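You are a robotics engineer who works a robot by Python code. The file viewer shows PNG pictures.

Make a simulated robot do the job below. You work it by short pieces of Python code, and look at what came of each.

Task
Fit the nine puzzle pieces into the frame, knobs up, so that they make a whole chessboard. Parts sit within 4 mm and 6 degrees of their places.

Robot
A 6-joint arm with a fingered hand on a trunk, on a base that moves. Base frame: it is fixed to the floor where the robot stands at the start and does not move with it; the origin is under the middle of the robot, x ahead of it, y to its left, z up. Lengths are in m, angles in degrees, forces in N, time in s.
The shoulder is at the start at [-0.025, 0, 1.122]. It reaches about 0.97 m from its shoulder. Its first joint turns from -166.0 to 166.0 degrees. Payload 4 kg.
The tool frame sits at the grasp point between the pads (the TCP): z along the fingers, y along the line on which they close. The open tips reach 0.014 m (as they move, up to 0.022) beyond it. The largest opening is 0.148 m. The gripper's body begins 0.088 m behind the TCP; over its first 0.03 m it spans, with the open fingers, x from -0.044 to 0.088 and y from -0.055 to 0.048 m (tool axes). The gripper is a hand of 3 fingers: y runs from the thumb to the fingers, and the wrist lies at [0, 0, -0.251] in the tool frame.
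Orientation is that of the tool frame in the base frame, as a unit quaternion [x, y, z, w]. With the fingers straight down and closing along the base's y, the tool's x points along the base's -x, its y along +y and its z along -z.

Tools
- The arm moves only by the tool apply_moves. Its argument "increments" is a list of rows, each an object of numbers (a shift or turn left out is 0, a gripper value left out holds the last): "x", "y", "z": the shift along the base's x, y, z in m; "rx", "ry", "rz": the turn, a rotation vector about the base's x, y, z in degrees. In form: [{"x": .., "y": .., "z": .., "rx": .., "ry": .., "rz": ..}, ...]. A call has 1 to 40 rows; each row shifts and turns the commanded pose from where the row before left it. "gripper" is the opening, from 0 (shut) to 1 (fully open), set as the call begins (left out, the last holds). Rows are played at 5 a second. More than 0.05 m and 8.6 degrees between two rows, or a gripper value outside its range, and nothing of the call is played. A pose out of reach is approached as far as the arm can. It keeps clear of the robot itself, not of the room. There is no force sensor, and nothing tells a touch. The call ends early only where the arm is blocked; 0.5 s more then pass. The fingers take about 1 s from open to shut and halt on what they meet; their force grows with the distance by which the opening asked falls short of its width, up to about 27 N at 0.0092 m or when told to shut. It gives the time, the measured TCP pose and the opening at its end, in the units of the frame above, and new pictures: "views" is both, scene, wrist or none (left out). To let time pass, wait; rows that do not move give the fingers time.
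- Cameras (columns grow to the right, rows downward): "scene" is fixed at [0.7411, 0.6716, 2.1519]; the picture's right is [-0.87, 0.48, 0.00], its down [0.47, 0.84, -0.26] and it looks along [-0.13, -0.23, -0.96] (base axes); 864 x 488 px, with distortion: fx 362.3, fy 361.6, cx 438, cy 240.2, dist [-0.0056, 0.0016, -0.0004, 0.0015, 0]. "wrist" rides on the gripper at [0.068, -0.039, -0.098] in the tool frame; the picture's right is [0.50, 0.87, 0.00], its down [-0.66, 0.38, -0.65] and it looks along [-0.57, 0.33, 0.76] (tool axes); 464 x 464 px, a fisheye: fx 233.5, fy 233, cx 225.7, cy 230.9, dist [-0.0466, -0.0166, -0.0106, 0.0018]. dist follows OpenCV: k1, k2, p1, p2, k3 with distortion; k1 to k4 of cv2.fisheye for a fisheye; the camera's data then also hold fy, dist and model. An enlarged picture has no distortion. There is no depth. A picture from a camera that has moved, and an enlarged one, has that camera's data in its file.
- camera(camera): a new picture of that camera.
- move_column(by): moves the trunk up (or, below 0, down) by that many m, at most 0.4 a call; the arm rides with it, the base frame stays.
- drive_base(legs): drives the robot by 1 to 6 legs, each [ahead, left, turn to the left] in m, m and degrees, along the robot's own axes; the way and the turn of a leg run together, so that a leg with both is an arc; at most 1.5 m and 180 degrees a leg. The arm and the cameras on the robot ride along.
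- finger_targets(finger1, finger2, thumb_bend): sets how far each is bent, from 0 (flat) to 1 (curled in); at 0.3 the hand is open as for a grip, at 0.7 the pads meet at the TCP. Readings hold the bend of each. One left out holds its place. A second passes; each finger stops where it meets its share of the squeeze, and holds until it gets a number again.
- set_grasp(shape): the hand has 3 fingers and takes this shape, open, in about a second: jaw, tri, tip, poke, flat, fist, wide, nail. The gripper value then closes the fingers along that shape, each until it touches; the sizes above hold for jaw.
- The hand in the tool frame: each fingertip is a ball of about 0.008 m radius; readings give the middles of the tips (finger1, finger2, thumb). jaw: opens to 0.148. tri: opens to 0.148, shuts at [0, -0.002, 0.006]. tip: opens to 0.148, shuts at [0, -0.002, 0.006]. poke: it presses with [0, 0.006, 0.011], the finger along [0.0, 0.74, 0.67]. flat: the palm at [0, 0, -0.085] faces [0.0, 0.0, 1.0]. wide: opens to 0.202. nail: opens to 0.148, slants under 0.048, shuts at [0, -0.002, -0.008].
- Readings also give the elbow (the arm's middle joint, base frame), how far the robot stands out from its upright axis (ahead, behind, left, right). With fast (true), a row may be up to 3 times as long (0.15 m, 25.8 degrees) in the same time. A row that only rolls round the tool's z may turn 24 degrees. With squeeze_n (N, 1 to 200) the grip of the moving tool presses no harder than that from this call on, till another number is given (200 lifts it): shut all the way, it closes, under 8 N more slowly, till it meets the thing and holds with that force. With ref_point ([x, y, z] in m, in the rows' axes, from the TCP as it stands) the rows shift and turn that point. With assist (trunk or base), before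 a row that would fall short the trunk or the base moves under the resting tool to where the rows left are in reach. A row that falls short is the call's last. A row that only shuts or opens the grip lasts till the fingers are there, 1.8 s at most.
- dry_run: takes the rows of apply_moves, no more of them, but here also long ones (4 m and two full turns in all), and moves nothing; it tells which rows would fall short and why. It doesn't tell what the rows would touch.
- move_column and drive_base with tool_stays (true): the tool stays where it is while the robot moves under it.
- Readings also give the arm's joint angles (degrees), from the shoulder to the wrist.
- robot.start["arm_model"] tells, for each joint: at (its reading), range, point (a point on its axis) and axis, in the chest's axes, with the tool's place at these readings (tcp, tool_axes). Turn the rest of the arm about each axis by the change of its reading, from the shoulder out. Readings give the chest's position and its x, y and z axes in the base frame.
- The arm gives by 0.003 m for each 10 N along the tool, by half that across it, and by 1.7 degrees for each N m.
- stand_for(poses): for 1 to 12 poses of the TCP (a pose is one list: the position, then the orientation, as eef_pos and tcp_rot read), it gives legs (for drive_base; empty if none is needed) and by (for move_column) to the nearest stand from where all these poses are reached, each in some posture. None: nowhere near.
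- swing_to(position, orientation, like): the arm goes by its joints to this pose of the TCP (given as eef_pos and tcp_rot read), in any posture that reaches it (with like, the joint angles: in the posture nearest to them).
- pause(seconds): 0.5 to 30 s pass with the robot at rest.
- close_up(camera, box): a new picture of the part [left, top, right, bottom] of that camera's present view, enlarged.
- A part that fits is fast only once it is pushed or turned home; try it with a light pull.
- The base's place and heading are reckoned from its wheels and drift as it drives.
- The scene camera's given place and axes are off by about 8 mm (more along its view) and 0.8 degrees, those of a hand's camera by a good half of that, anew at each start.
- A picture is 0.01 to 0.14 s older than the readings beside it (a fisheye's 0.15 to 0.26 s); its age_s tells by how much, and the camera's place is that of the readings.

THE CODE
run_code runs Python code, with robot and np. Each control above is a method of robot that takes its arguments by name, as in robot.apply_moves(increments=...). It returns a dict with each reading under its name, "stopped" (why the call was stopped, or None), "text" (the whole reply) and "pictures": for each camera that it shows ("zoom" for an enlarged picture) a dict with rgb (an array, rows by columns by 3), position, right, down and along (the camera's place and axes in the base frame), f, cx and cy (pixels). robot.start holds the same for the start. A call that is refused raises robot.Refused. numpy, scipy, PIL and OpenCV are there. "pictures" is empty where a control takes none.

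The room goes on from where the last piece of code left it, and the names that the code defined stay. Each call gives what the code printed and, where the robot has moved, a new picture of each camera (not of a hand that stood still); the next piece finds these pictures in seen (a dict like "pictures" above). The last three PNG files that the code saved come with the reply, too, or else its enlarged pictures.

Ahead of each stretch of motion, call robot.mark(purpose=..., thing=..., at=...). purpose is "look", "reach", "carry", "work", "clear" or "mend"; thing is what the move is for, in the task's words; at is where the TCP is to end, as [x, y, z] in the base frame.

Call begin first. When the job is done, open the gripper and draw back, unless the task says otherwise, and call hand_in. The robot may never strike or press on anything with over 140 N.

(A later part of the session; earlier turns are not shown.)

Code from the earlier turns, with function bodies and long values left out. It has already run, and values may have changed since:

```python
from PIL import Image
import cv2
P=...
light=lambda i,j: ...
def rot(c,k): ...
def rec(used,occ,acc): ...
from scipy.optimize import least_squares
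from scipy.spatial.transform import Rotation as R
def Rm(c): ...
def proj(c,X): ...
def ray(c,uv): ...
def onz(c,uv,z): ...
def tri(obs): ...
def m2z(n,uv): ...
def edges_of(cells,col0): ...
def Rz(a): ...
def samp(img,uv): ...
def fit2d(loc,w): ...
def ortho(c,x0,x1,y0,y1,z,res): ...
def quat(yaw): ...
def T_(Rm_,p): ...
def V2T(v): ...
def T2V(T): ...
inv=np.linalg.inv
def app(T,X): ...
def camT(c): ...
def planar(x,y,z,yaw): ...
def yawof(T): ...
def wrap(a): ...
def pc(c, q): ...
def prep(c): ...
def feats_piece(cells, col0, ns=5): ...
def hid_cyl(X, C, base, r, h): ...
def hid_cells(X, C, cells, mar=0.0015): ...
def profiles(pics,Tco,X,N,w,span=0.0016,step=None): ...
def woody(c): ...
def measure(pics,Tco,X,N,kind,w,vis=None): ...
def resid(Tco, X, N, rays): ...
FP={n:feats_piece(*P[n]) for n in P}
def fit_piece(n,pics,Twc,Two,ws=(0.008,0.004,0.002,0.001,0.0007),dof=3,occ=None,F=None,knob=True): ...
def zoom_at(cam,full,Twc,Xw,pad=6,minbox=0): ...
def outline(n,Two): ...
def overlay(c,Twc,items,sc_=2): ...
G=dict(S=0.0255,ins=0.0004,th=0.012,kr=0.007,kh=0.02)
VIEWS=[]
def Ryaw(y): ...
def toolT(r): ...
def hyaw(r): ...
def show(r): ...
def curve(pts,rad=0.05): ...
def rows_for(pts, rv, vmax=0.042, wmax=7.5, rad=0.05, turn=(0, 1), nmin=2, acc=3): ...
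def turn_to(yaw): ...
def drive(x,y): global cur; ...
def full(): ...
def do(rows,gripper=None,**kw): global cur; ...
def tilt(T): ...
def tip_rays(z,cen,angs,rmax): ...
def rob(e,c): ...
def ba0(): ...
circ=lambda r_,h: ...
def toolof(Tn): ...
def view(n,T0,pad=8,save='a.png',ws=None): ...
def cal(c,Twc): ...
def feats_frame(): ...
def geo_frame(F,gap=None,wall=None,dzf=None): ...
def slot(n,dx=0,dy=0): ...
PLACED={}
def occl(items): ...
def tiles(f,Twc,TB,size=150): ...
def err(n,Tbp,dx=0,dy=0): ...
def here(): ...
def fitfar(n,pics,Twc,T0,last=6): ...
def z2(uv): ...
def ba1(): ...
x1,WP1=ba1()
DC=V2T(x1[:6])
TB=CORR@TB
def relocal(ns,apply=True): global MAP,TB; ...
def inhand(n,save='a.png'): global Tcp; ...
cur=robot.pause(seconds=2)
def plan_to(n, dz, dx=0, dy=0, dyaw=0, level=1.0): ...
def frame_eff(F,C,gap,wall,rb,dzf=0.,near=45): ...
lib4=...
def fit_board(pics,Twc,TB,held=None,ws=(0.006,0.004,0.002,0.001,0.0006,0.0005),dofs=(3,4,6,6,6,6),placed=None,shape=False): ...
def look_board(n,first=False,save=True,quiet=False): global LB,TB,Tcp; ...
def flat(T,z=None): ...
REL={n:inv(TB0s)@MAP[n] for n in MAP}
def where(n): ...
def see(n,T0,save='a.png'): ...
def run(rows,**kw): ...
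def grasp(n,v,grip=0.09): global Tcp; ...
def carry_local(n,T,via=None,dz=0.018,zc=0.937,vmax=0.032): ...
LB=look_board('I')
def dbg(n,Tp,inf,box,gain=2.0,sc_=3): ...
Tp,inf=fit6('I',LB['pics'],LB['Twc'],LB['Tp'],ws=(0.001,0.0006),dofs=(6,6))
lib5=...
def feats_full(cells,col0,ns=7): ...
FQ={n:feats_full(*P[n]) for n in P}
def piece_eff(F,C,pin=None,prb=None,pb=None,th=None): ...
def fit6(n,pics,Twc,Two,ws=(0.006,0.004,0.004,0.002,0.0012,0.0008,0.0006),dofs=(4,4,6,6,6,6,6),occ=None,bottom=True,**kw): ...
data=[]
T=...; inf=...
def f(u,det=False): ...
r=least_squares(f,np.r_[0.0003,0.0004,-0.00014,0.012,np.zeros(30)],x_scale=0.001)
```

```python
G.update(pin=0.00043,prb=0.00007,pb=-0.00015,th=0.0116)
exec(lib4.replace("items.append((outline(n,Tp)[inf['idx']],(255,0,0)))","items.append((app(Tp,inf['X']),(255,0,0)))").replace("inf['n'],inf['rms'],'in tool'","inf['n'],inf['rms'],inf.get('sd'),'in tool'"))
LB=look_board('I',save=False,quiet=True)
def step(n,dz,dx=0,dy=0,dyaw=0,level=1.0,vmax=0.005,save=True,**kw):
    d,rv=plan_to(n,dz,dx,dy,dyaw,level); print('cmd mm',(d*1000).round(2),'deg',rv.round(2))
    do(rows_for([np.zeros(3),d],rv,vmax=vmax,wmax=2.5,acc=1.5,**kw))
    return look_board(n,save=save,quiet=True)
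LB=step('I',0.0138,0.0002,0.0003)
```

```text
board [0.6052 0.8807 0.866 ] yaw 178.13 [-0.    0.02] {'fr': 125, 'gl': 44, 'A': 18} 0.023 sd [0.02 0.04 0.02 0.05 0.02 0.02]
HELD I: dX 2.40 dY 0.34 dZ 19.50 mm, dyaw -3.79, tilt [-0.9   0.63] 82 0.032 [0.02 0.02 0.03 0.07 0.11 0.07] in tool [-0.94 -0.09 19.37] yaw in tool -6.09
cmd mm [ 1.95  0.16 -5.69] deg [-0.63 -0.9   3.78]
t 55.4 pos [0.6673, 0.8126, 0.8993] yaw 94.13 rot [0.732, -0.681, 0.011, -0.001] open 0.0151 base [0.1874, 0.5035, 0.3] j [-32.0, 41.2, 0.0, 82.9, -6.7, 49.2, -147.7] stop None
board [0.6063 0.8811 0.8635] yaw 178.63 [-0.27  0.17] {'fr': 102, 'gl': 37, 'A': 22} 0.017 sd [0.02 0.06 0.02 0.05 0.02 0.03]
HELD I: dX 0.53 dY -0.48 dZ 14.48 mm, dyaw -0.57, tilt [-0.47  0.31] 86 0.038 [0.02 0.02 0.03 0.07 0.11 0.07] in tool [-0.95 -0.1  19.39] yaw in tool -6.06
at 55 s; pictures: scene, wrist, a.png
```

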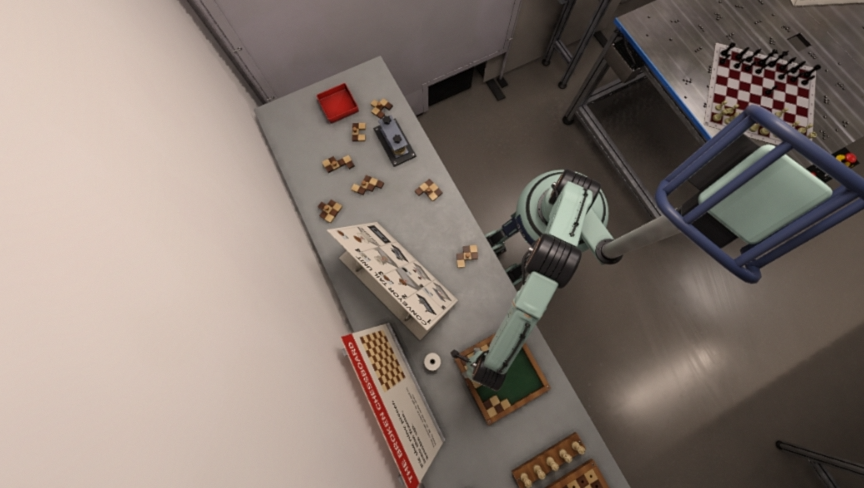

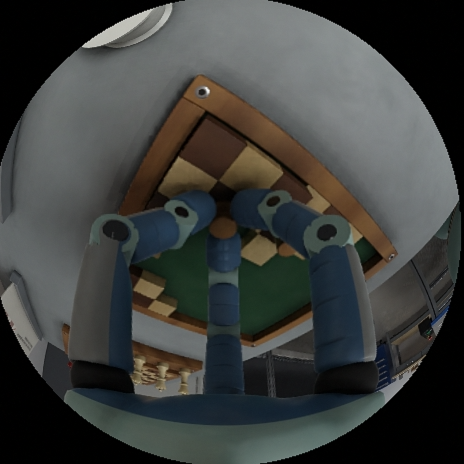

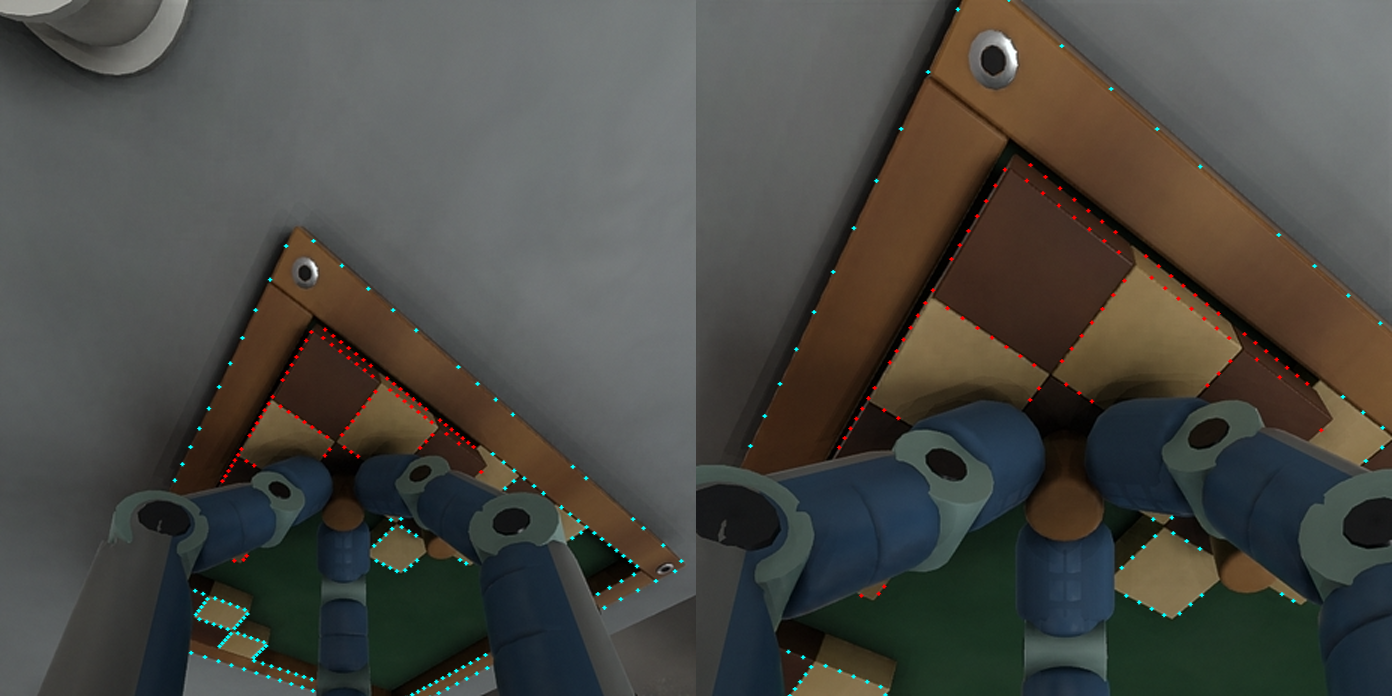

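```python
print(LB['f']['age_s'])
cur=robot.pause(seconds=0.5); show(cur)
LB=look_board('I',save=False,quiet=True); print(LB['f']['age_s'])
```

```text
0.16
t 55.9 pos [0.6673, 0.8127, 0.8997] yaw 94.13 rot [0.732, -0.681, 0.011, -0.002] open 0.0151 base [0.1874, 0.5035, 0.3] j [-32.0, 41.1, 0.0, 82.9, -6.7, 49.1, -147.6] stop None
board [0.6065 0.8816 0.8658] yaw 178.06 [-0.08  0.03] {'fr': 104, 'gl': 35, 'A': 24} 0.017 sd [0.02 0.05 0.02 0.05 0.02 0.02]
HELD I: dX 0.08 dY -0.72 dZ 12.94 mm, dyaw -0.07, tilt [-0.29  0.22] 88 0.048 [0.02 0.02 0.03 0.07 0.11 0.07] in tool [-0.96 -0.07 19.41] yaw in tool -6.09
0.169
at 56 s; pictures: scene, wrist, 345_zoom.png, 346_zoom.png, 347_zoom.png
```

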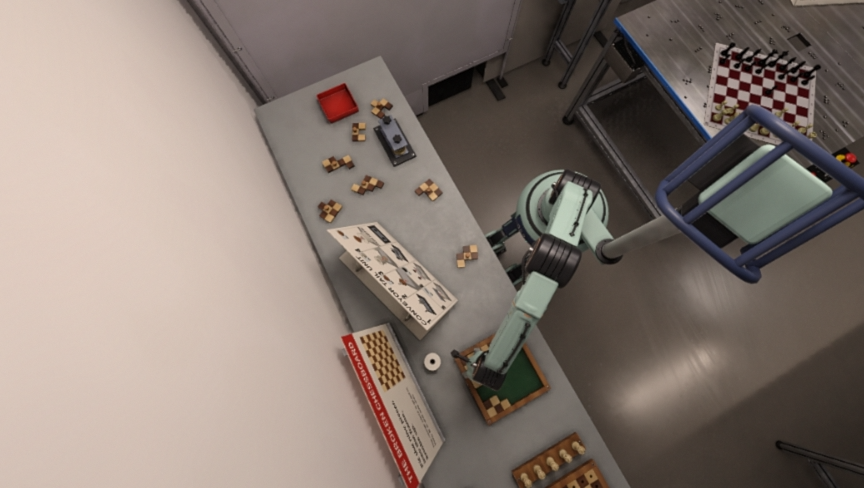

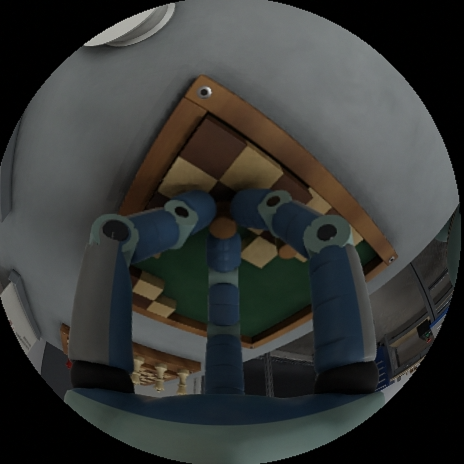

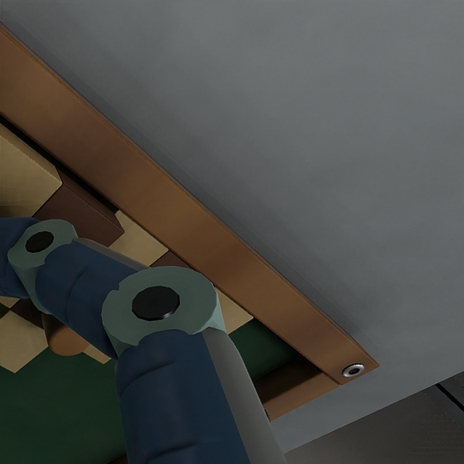

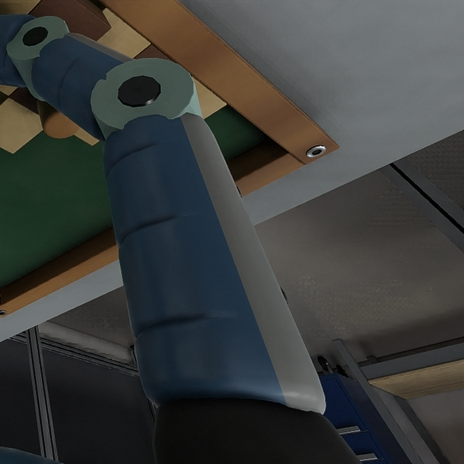

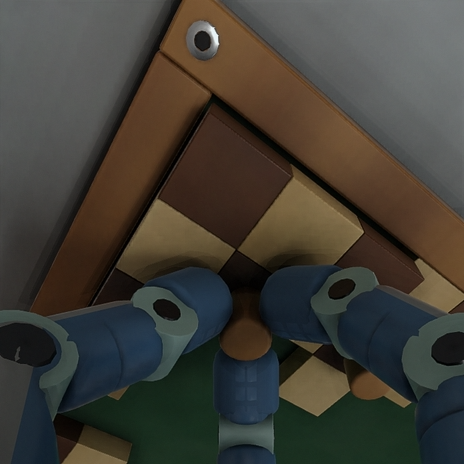

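```python
REST=[{'z':0.0},{'z':0.0}]
def step(n,dz,dx=0,dy=0,dyaw=0,level=1.0,vmax=0.005,save=True,rest=2,**kw):
    d,rv=plan_to(n,dz,dx,dy,dyaw,level); print('cmd mm',(d*1000).round(2),'deg',rv.round(2))
    do(rows_for([np.zeros(3),d],rv,vmax=vmax,wmax=2.5,acc=1.5,nmin=1,**kw)+[{'z':0.0}]*rest)
    return look_board(n,save=save,quiet=True)
LB=step('I',0.0128,0.0002,0.0003,level=0)
```

```text
cmd mm [-0.15 -1.01 -0.14] deg [-0.   -0.    0.06]
t 56.6 pos [0.6672, 0.8125, 0.9002] yaw 94.13 rot [0.732, -0.681, 0.011, -0.002] open 0.0151 base [0.1874, 0.5035, 0.3] j [-31.9, 41.0, 0.0, 83.2, -6.7, 48.9, -147.7] stop None
board [0.6049 0.8807 0.8663] yaw 178.07 [-0.  0.] {'fr': 100, 'gl': 35, 'A': 23} 0.018 sd [0.03 0.06 0.02 0.05 0.02 0.03]
HELD I: dX 0.52 dY 0.15 dZ 12.91 mm, dyaw -0.09, tilt [-0.26  0.23] 88 0.037 [0.02 0.02 0.03 0.07 0.11 0.07] in tool [-0.97 -0.07 19.41] yaw in tool -6.11
at 57 s; pictures: scene, wrist, a.png
```

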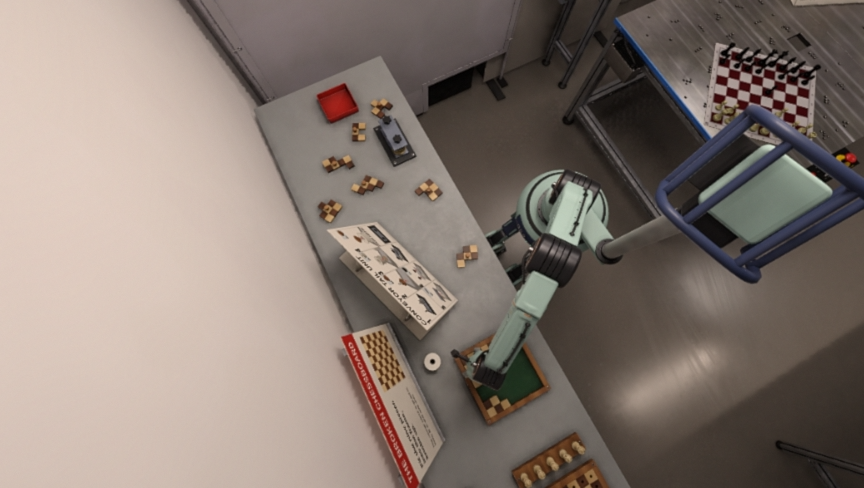

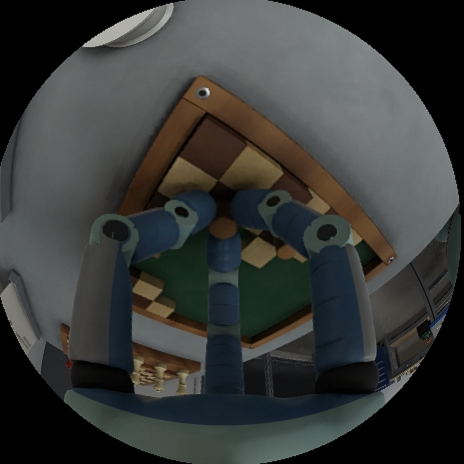

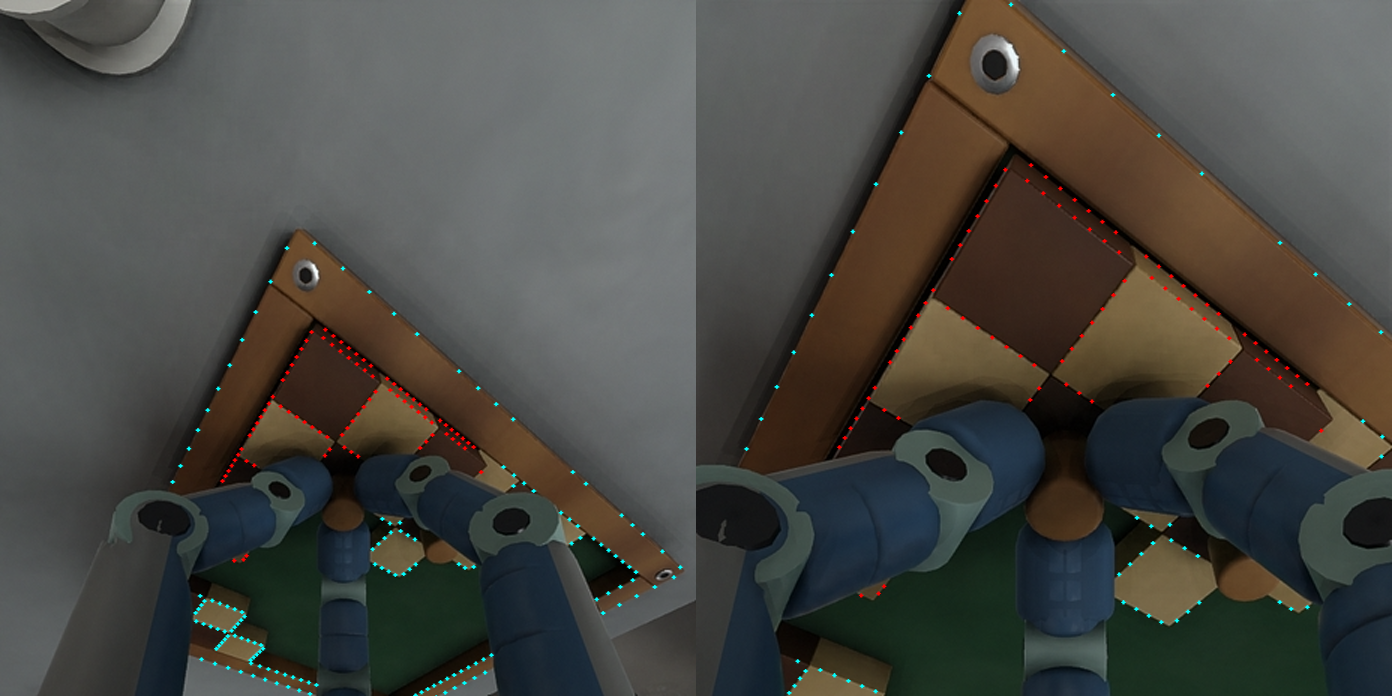

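```python
LB=step('I',0.0088,0.0002,0.0003,level=0,vmax=0.002,rest=1)
```

```text
cmd mm [ 0.32 -0.17 -4.11] deg [-0.   -0.    0.09]
t 57.7 pos [0.6667, 0.8115, 0.8941] yaw 94.62 rot [0.735, -0.678, 0.008, -0.002] open 0.0151 base [0.1874, 0.5035, 0.3] j [-31.8, 41.4, 0.0, 83.1, -6.7, 48.6, -148.2] stop None
board [0.605  0.881  0.8656] yaw 178.01 [-0.08  0.06] {'fr': 102, 'gl': 34, 'A': 23} 0.02 sd [0.03 0.06 0.02 0.05 0.02 0.03]
HELD I: dX -0.18 dY 0.70 dZ 8.94 mm, dyaw 0.50, tilt [-0.13  0.24] 90 0.179 [0.04 0.03 0.04 0.07 0.11 0.07] in tool [-0.65  0.04 19.24] yaw in tool -6.03
at 58 s; pictures: scene, wrist, a.png
```

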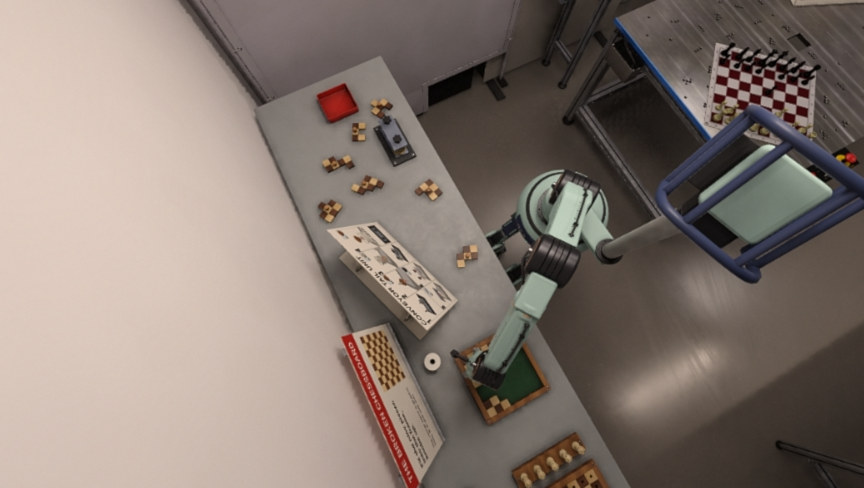

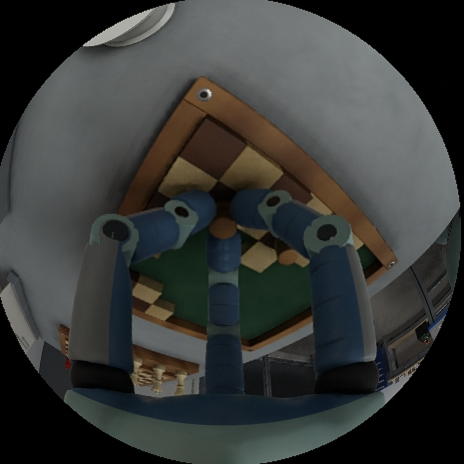

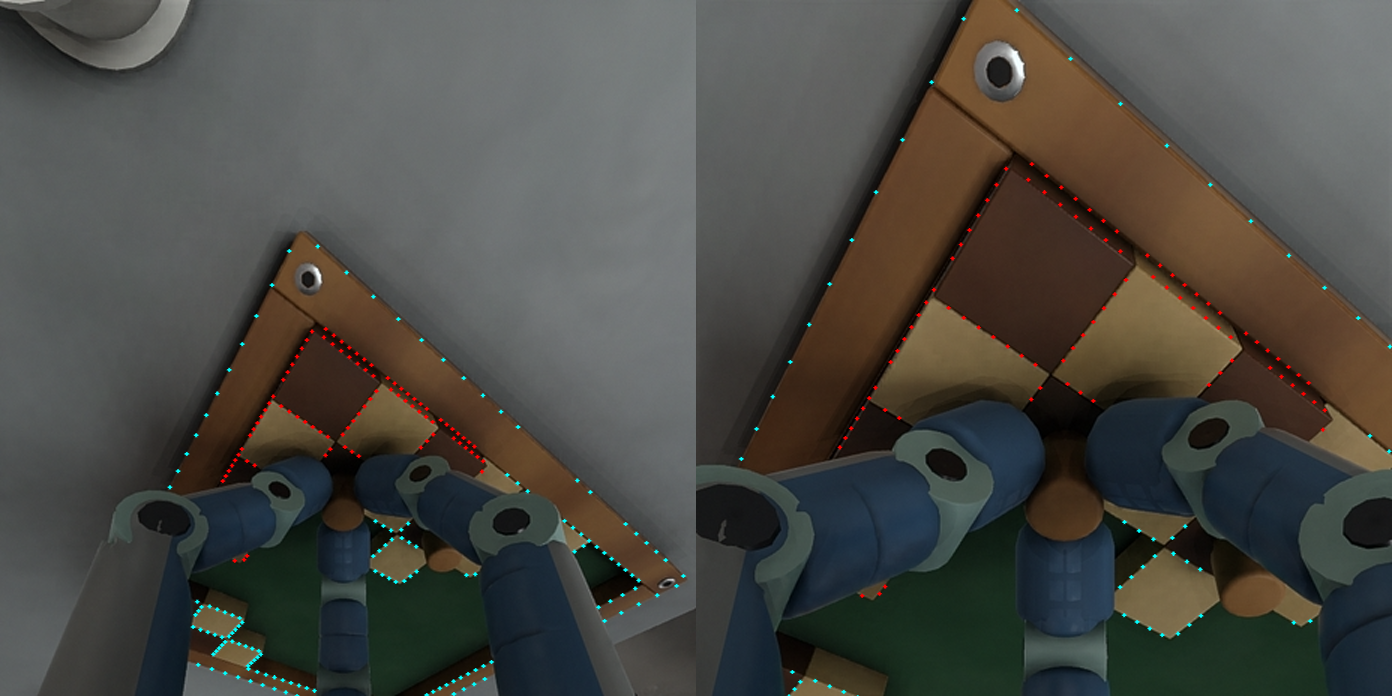

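```python
src=lib4.replace("items.append((outline(n,Tp)[inf['idx']],(255,0,0)))","items.append((app(Tp,inf['X']),(255,0,0)))").replace("inf['n'],inf['rms'],'in tool'","inf['n'],inf['rms'],'in tool'")
src=src.replace("def look_board(n,first=False,save=True,quiet=False):","def look_board(n,first=False,save=True,quiet=False,bottom=True):").replace("dofs=(3,4,6,6,6,6,6));","dofs=(3,4,6,6,6,6,6),bottom=bottom);")
exec(src)
def step(n,dz,dx=0,dy=0,dyaw=0,level=1.0,vmax=0.005,save=True,rest=2,quiet=True,**kw):
    d,rv=plan_to(n,dz,dx,dy,dyaw,level); print('cmd mm',(d*1000).round(2),'deg',rv.round(2))
    do(rows_for([np.zeros(3),d],rv,vmax=vmax,wmax=2.5,acc=1.5,nmin=1,**kw)+[{'z':0.0}]*rest)
    return look_board(n,save=save,quiet=quiet,bottom=dz>0.0121)
LB=look_board('I',save=False,bottom=False)
LB=step('I',-0.0002,-0.0005,0.0005,level=0,vmax=0.004,rest=1,quiet=False)
```

```text
board [0.6049 0.881  0.8656] yaw 178.02 [-0.07  0.05] {'fr': 104, 'gl': 34, 'A': 23} 0.017 sd [0.03 0.06 0.02 0.05 0.02 0.03]
   A: dX 0.47 dY 0.63 mm, dyaw -0.08 (23)
HELD I: dX -0.11 dY 0.31 dZ 8.57 mm, dyaw 0.28, tilt [-0.61  0.47] 48 0.056 in tool [-1.12  0.07 19.66] yaw in tool -6.24
cmd mm [ 0.39 -0.21 -8.77] deg [-0.   -0.   -0.28]
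t 59.2 pos [0.6679, 0.8117, 0.8856] yaw 94.13 rot [0.732, -0.681, 0.01, -0.002] open 0.016 base [0.1874, 0.5035, 0.3] j [-31.7, 42.2, 0.0, 83.3, -6.8, 47.6, -147.8] stop None
board [0.6055 0.8808 0.8664] yaw 178.12 [-0.03 -0.02] {'fr': 102, 'gl': 30, 'A': 27} 0.017 sd [0.03 0.06 0.02 0.05 0.02 0.03]
   A: dX 0.49 dY 0.56 mm, dyaw -0.05 (27)
HELD I: dX -0.05 dY 0.48 dZ -0.15 mm, dyaw -0.08, tilt [-0.07  0.15] 49 0.035 in tool [-1.71  0.11 19.39] yaw in tool -6.15
at 59 s; pictures: scene, wrist, a.png
```

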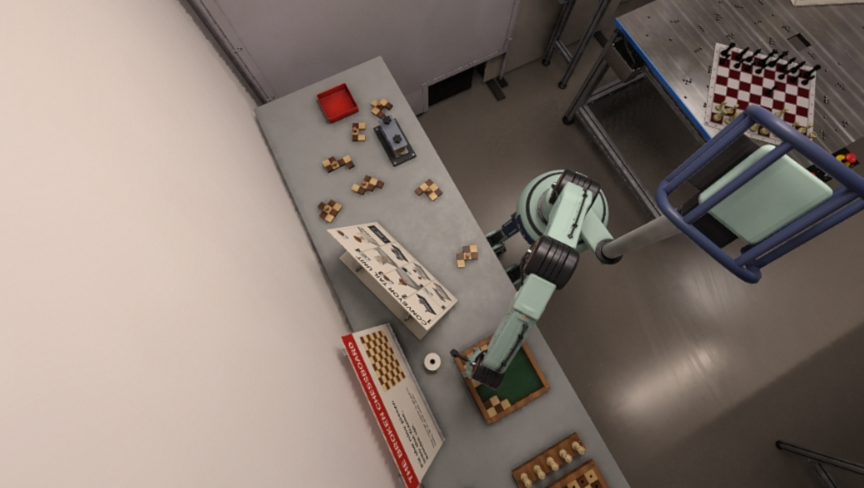

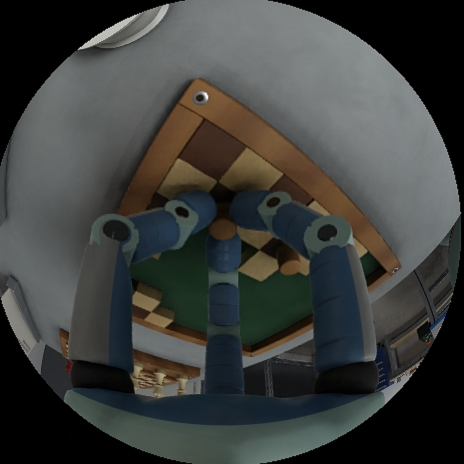

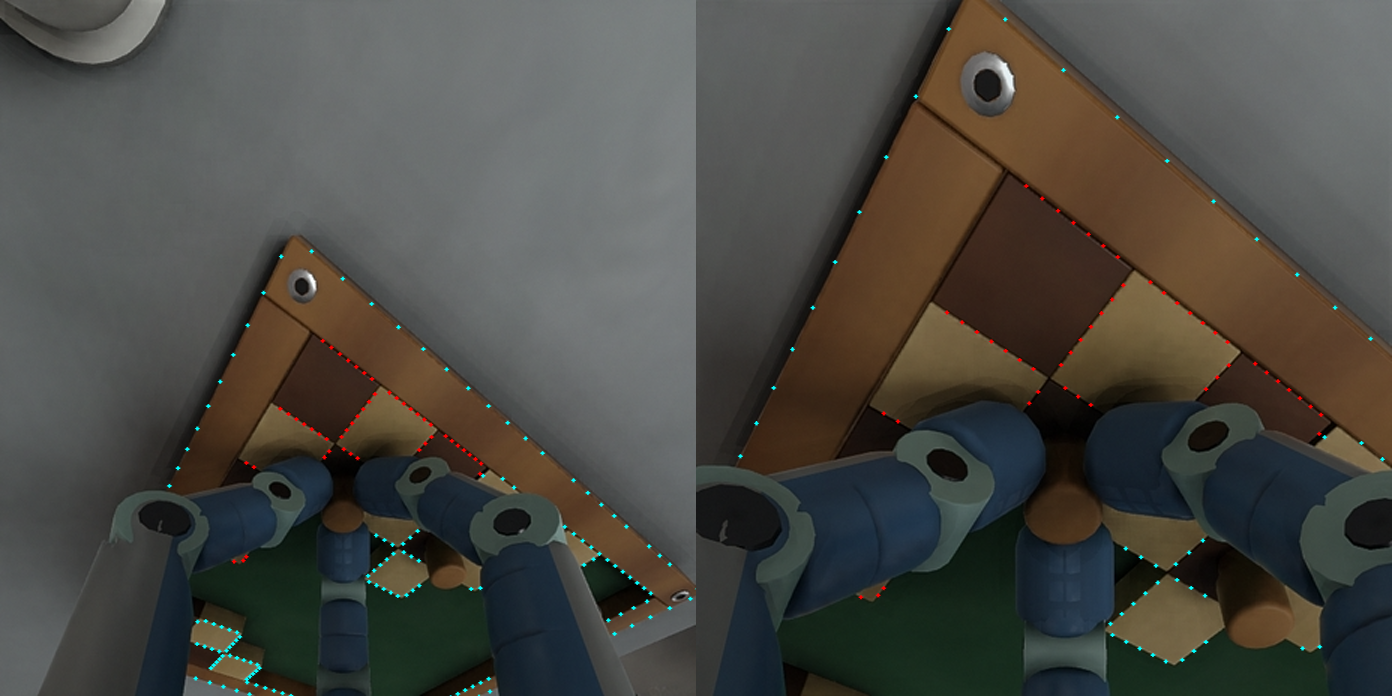

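```python
def release(n,to,opening=0.17):
    global PLACED
    robot.mark(purpose='clear',thing='puzzle piece %s, set in the frame'%n,at=[float(a) for a in to])
    do([{'z':0}],gripper=opening)
    L=look_board(n,save=False,quiet=True,bottom=False)
    PLACED=dict(L['pl']); PLACED[n]=flat(inv(L['TB'])@L['Tp'],0)
p0=np.array(cur['eef_pos'])
release('I',p0+[0,0,0.05])
g=where('D')[:3,3]
robot.mark(purpose='reach',thing='puzzle piece D',at=[float(g[0]),float(g[1]),0.878])
p0=np.array(cur['eef_pos'])
run(rows_for([p0,p0+[0,0,0.06],[0.545,0.66,0.99],[0.545,0.30,1.012]],[0,0,-40-hyaw(cur)],rad=0.05,turn=(0.15,1),vmax=0.045,wmax=8))
drive(0.205,0.15)
MAP={n:where(n) for n in REL}
```

```text
t 60.4 pos [0.6683, 0.8102, 0.886] yaw 94.13 rot [0.732, -0.681, 0.01, -0.002] open 0.0234 base [0.1874, 0.5035, 0.3] j [-31.6, 42.2, 0.0, 83.3, -6.8, 47.6, -147.8] stop None
board [0.6055 0.8797 0.8646] yaw 178.04 [0.01 0.07] {'fr': 97, 'gl': 38, 'A': 30} 0.015 sd [0.03 0.06 0.02 0.05 0.02 0.02]
HELD I: dX -0.08 dY 0.46 dZ -0.27 mm, dyaw -0.11, tilt [-0.17  0.21] 49 0.032 in tool [-2.45  0.18 19.18] yaw in tool -6.13
t 65.8 pos [0.5439, 0.3014, 1.0123] yaw -39.99 rot [0.342, 0.94, -0.004, -0.009] open 0.0239 base [0.1874, 0.5035, 0.3] j [29.4, 11.6, 0.0, 113.5, 4.2, 49.2, -81.7] stop None
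t 69.5 pos [0.5658, -0.0487, 1.0128] yaw -40.14 rot [0.343, 0.939, -0.005, -0.01] open 0.0239 base [0.2103, 0.1589, 0.0] j [29.4, 11.6, 0.0, 113.5, 4.1, 49.3, -81.7] stop None
at 70 s; pictures: scene, wrist, 411_zoom.png, 412_zoom.png, 413_zoom.png
```

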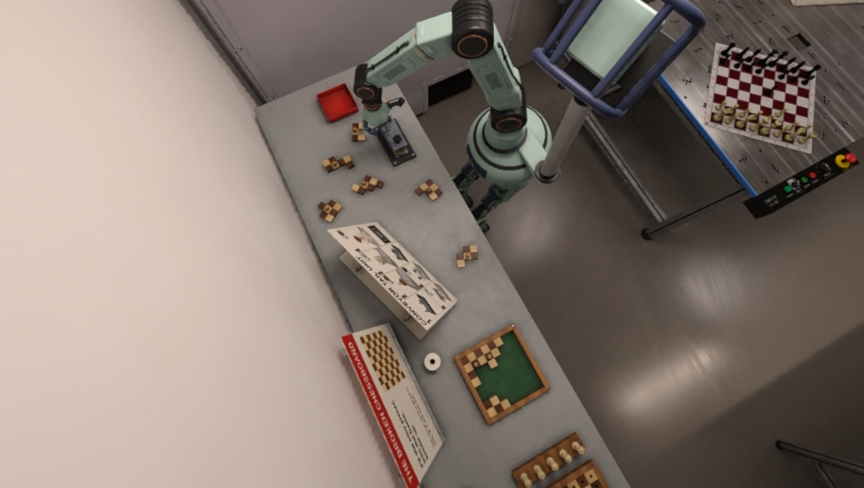

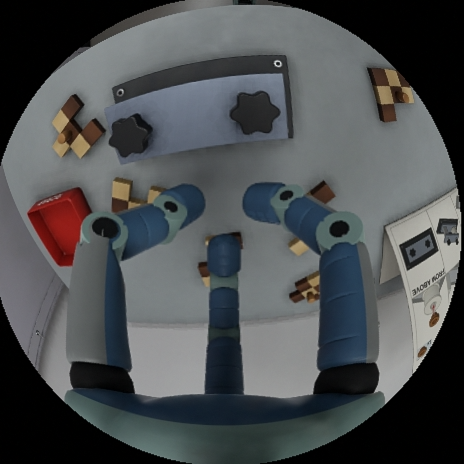

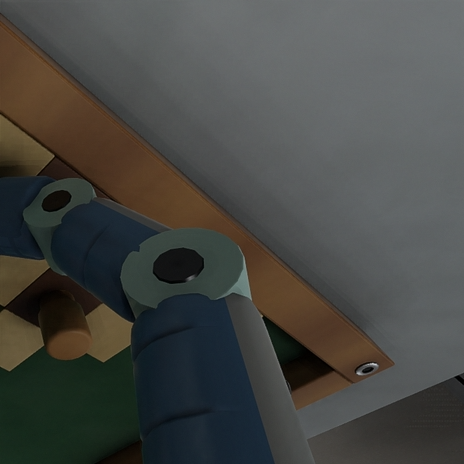

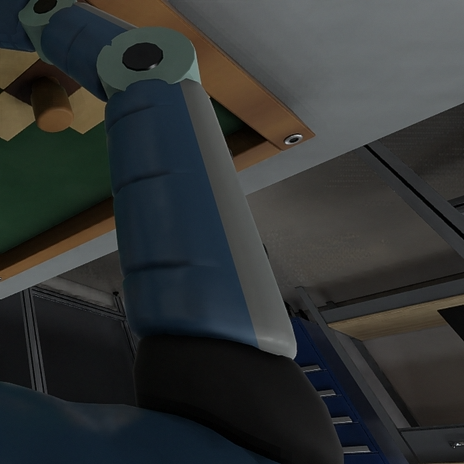

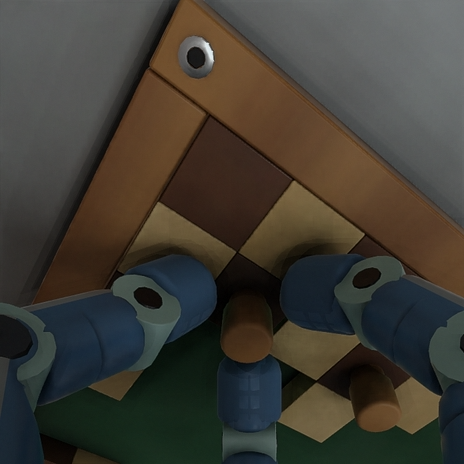

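```python
def rot_to(yaw): return (Ryaw(yaw)*R.from_quat(cur['tcp_rot']).inv()).as_rotvec(degrees=True)
relocal('BG')
g=MAP['D'][:3,3]; p0=np.array(cur['eef_pos'])
run(rows_for([p0,[g[0]-0.03,g[1],0.985],[g[0],g[1],0.912]],rot_to(-40),rad=0.07,vmax=0.04)+REST[:1],gripper=0.24)
v=see('D',MAP['D'])
```

```text
B off mm [3.6 1.  0.3] dyaw -0.13 156 0.078
G off mm [4.1 1.8 0.5] dyaw -0.08 139 0.053
t 71.7 pos [0.7665, -0.0869, 0.9124] yaw -39.99 rot [0.342, 0.94, 0.001, -0.001] open 0.0351 base [0.2103, 0.1587, 0.0] j [23.2, 45.5, 0.0, 70.4, 3.7, 57.1, -74.8] stop None
D [ 0.7702 -0.0898  0.858 ] yaw -179.08 tilt [-0.12  0.57] 123 0.042 in tool mm [-3.15  0.99 53.44] off map [ 3.3 -1.7 -2. ]
at 72 s; pictures: scene, wrist, a.png
```

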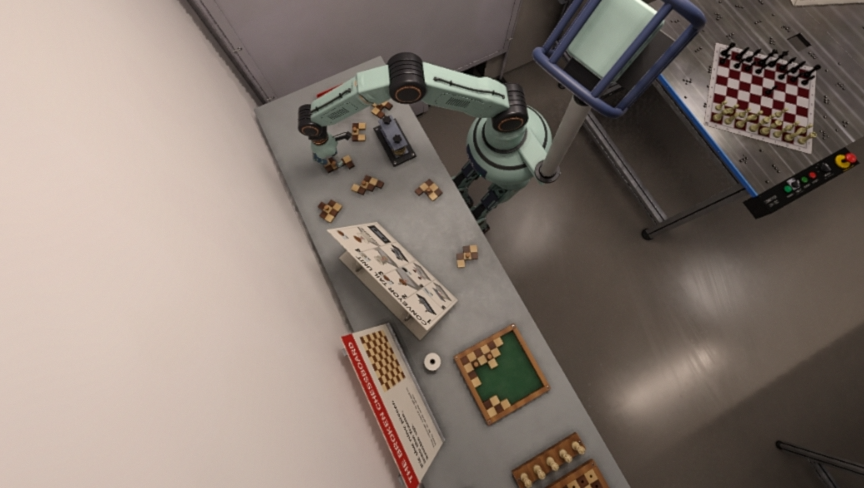

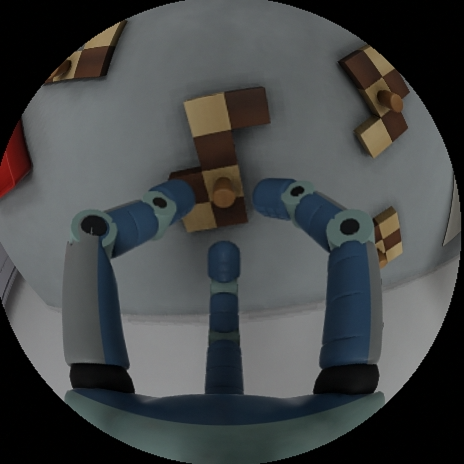

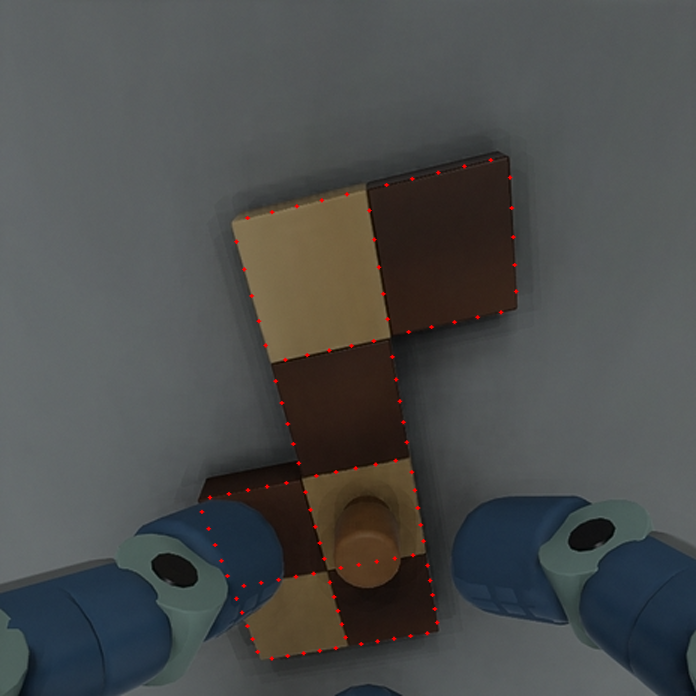

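```python
T,inf=grasp('D',v,0.087)
```

```text
t 72.7 pos [0.7687, -0.0897, 0.8785] yaw -39.99 rot [0.342, 0.94, 0.001, -0.001] open 0.0351 base [0.2103, 0.1587, 0.0] j [23.1, 49.0, 0.0, 69.7, 3.8, 54.3, -74.9] stop None
t 73.7 pos [0.7686, -0.0899, 0.8786] yaw -39.99 rot [0.342, 0.94, 0.001, 0.0] open 0.0209 base [0.2103, 0.1587, 0.0] j [23.1, 49.0, 0.0, 69.7, 3.8, 54.3, -74.9] stop None
[[0.011, 0.0058, 0.0029], [-0.01, 0.0061, 0.0025], [0.0004, -0.0135, 0.0043]] [0.69, 0.7, 0.65]
D in tool mm [ 0.35 -1.53 16.35] yaw in tool 42.45 tilt in tool [0.11 0.24] world [ 0.7671 -0.0915  0.86  ] -177.58 [0.03 0.27] 82 0.047
at 74 s; pictures: scene, wrist, a.png
```

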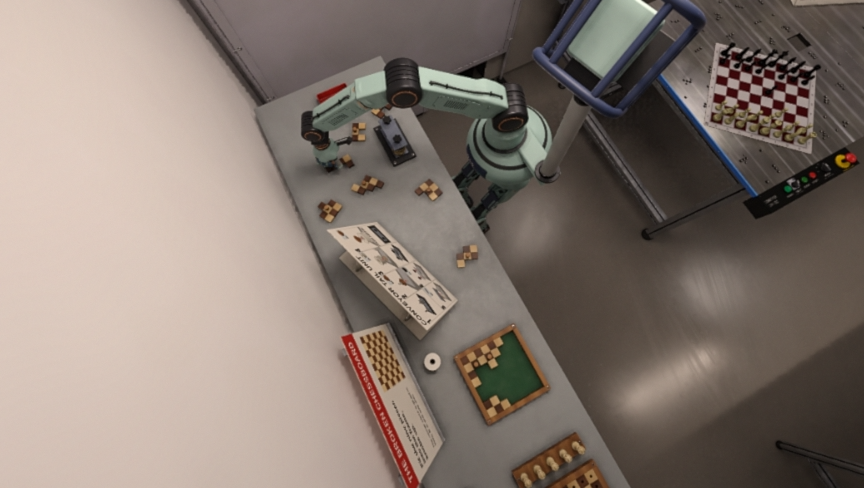

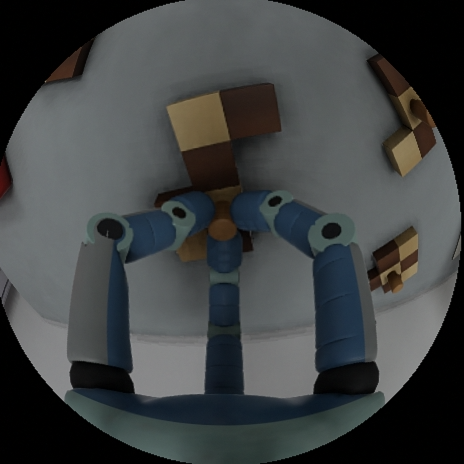

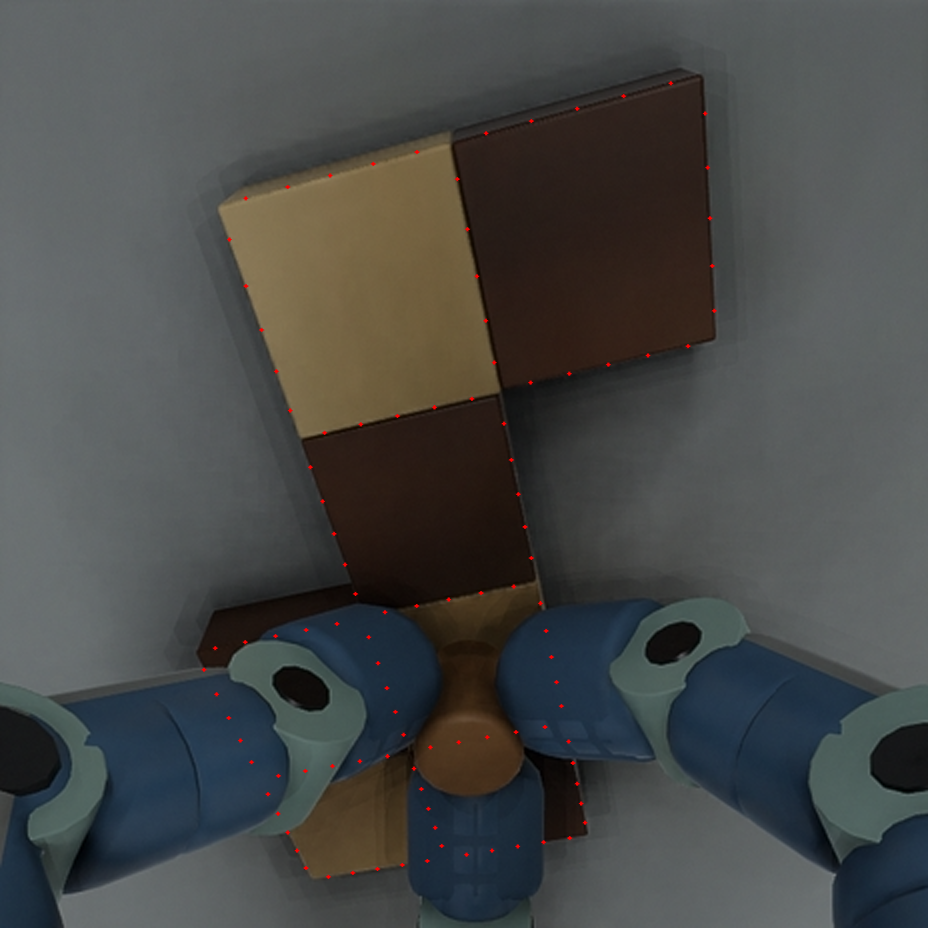

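```python
tgt=flat(TB)@slot('D')
robot.mark(purpose='carry',thing='puzzle piece D to its place in the frame',at=[float(tgt[0,3]),float(tgt[1,3]),0.884])
do([{'z':0.0},{'z':0.003},{'z':0.006},{'z':0.007},{'z':0.004}],squeeze_n=7); print(cur['fingertips'],cur['bend'])
T,inf=inhand('D')
```

```text
t 74.9 pos [0.7688, -0.089, 0.8949] yaw -39.99 rot [0.342, 0.94, 0.001, 0.0] open 0.0197 base [0.2103, 0.1587, 0.0] j [23.2, 47.2, 0.0, 69.8, 3.7, 55.9, -74.9] stop None
[[0.0125, 0.0067, 0.0042], [-0.0103, 0.0055, 0.0036], [-0.0002, -0.0148, 0.003]] [0.68, 0.69, 0.65]
D in tool mm [ 0.34 -1.21 17.62] yaw in tool 42.35 tilt in tool [-0.16 -1.1 ] world [ 0.7671 -0.0899  0.8775] -177.66 [-0.58 -0.91] 73 0.055
at 75 s; pictures: scene, wrist, a.png
```

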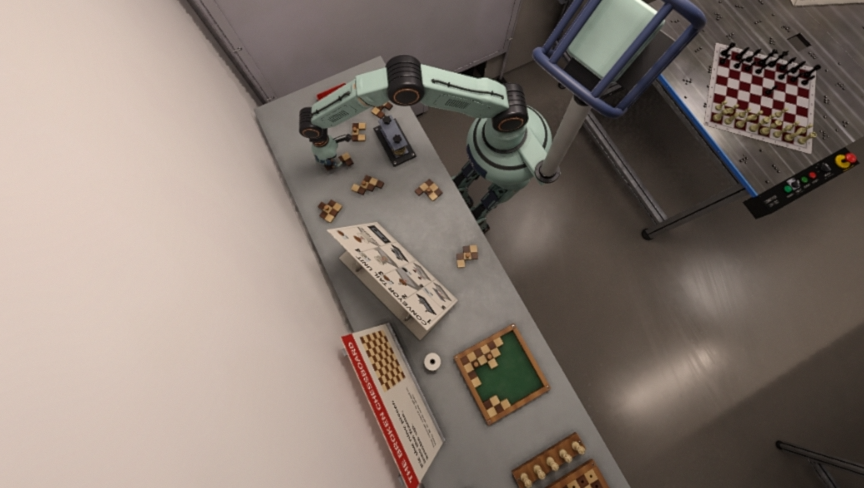

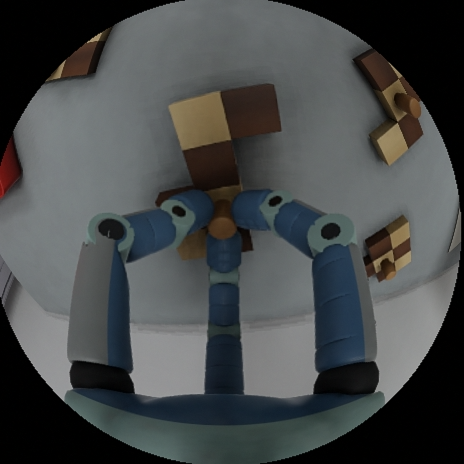

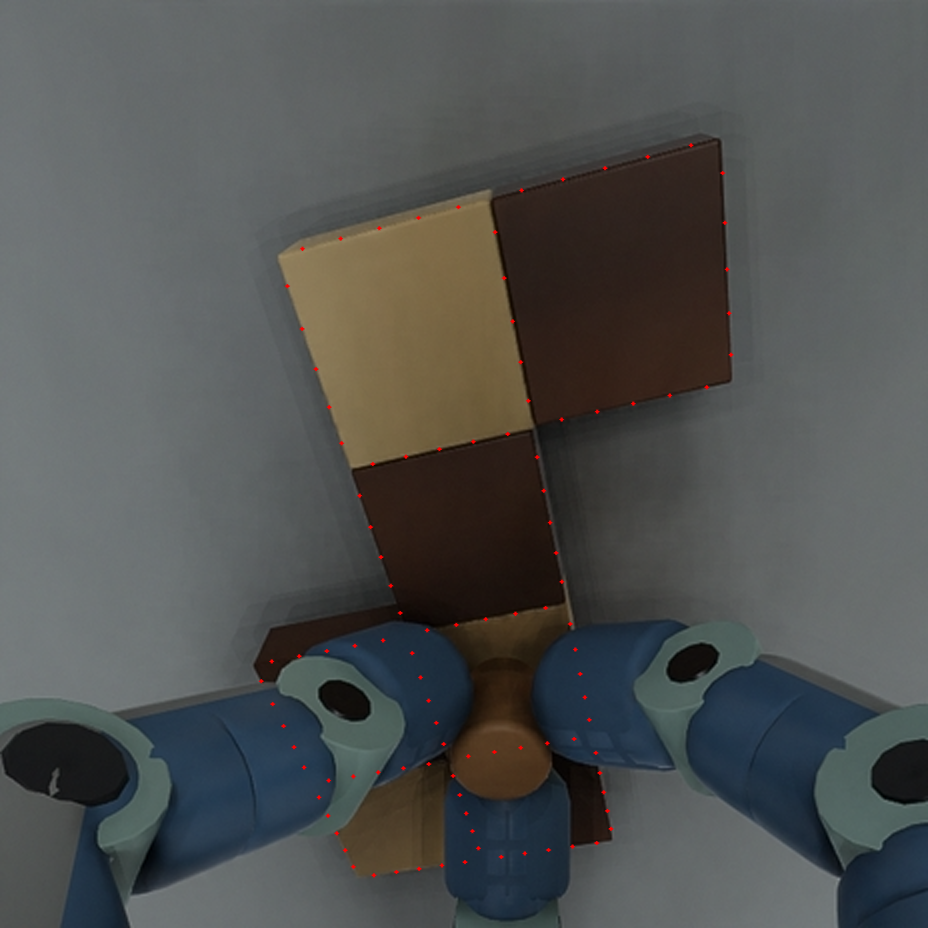

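```python
def to_frame(n,T,via,by,bx=0.195,zc=0.975,rel=(0.35,0.33)):
    tgt=flat(TB)@slot(n); dy=wrap(yawof(tgt)-yawof(T)); p0=np.array(cur['eef_pos']); b=cur['robot x, y, heading']
    robot.mark(purpose='carry',thing='puzzle piece %s to its place in the frame'%n,at=[float(tgt[0,3]),float(tgt[1,3]),0.884])
    rows=rows_for([p0,[p0[0],p0[1],zc-0.01]]+[[a,c,zc] for a,c in via]+[[b[0]+rel[0],b[1]+rel[1],zc]],[0,0,dy],vmax=0.036,wmax=6,rad=0.06,turn=(0.1,1),acc=4)
    print(len(rows),'rows, turn %.1f'%dy); run(rows)
    T,inf=inhand(n,None)
    if inf['rms']>0.3: raise RuntimeError('piece not seen in hand')
    drive(bx,by); print(cur['fingertips'],cur['bend'])
    T,inf=inhand(n,None)
    return look_board(n,first=True)
LB=to_frame('D',T,[(0.60,0.13)],0.56)
```

```text
23 rows, turn 85.7
t 80.0 pos [0.5619, 0.4904, 0.978] yaw 45.79 rot [-0.389, 0.921, 0.002, 0.001] open 0.0207 base [0.2103, 0.1587, 0.0] j [-42.6, 24.1, 0.0, 101.6, -6.7, 48.6, -88.8] stop None
D in tool mm [-0.02 -0.95 17.36] yaw in tool 42.37 tilt in tool [-0.31 -2.36] world [0.5605 0.4875 0.9585] -91.94 [ 1.83 -1.79] 78 0.044
t 84.1 pos [0.5432, 0.8827, 0.978] yaw 45.54 rot [-0.387, 0.922, 0.0, -0.001] open 0.0201 base [0.1912, 0.5514, 0.2] j [-42.6, 24.2, 0.0, 101.3, -6.8, 49.2, -88.7] stop None
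[[0.011, 0.0071, 0.0043], [-0.011, 0.0063, 0.0031], [-0.0009, -0.0136, 0.004]] [0.68, 0.69, 0.65]
D in tool mm [-0.16 -0.89 17.47] yaw in tool 42.82 tilt in tool [ 0.82 -1.61] world [0.5448 0.8814 0.9598] -91.69 [ 0.83 -1.64] 83 0.031
board [0.6081 0.875  0.867 ] yaw 177.75 [0.08 0.05] {'fr': 86, 'gl': 0, 'A': 68, 'I': 50} 0.018 sd [0.05 0.04 0.02 0.06 0.04 0.05]
   A: dX 0.52 dY 0.69 mm, dyaw -0.12 (68)
   I: dX -0.08 dY 0.76 mm, dyaw 0.03 (50)
HELD D: dX 128.71 dY 9.13 dZ 92.75 mm, dyaw 0.57, tilt [-0.83  1.69] 89 0.039 in tool [-0.14 -0.88 17.42] yaw in tool 42.83
at 84 s; pictures: scene, wrist, a.png
```

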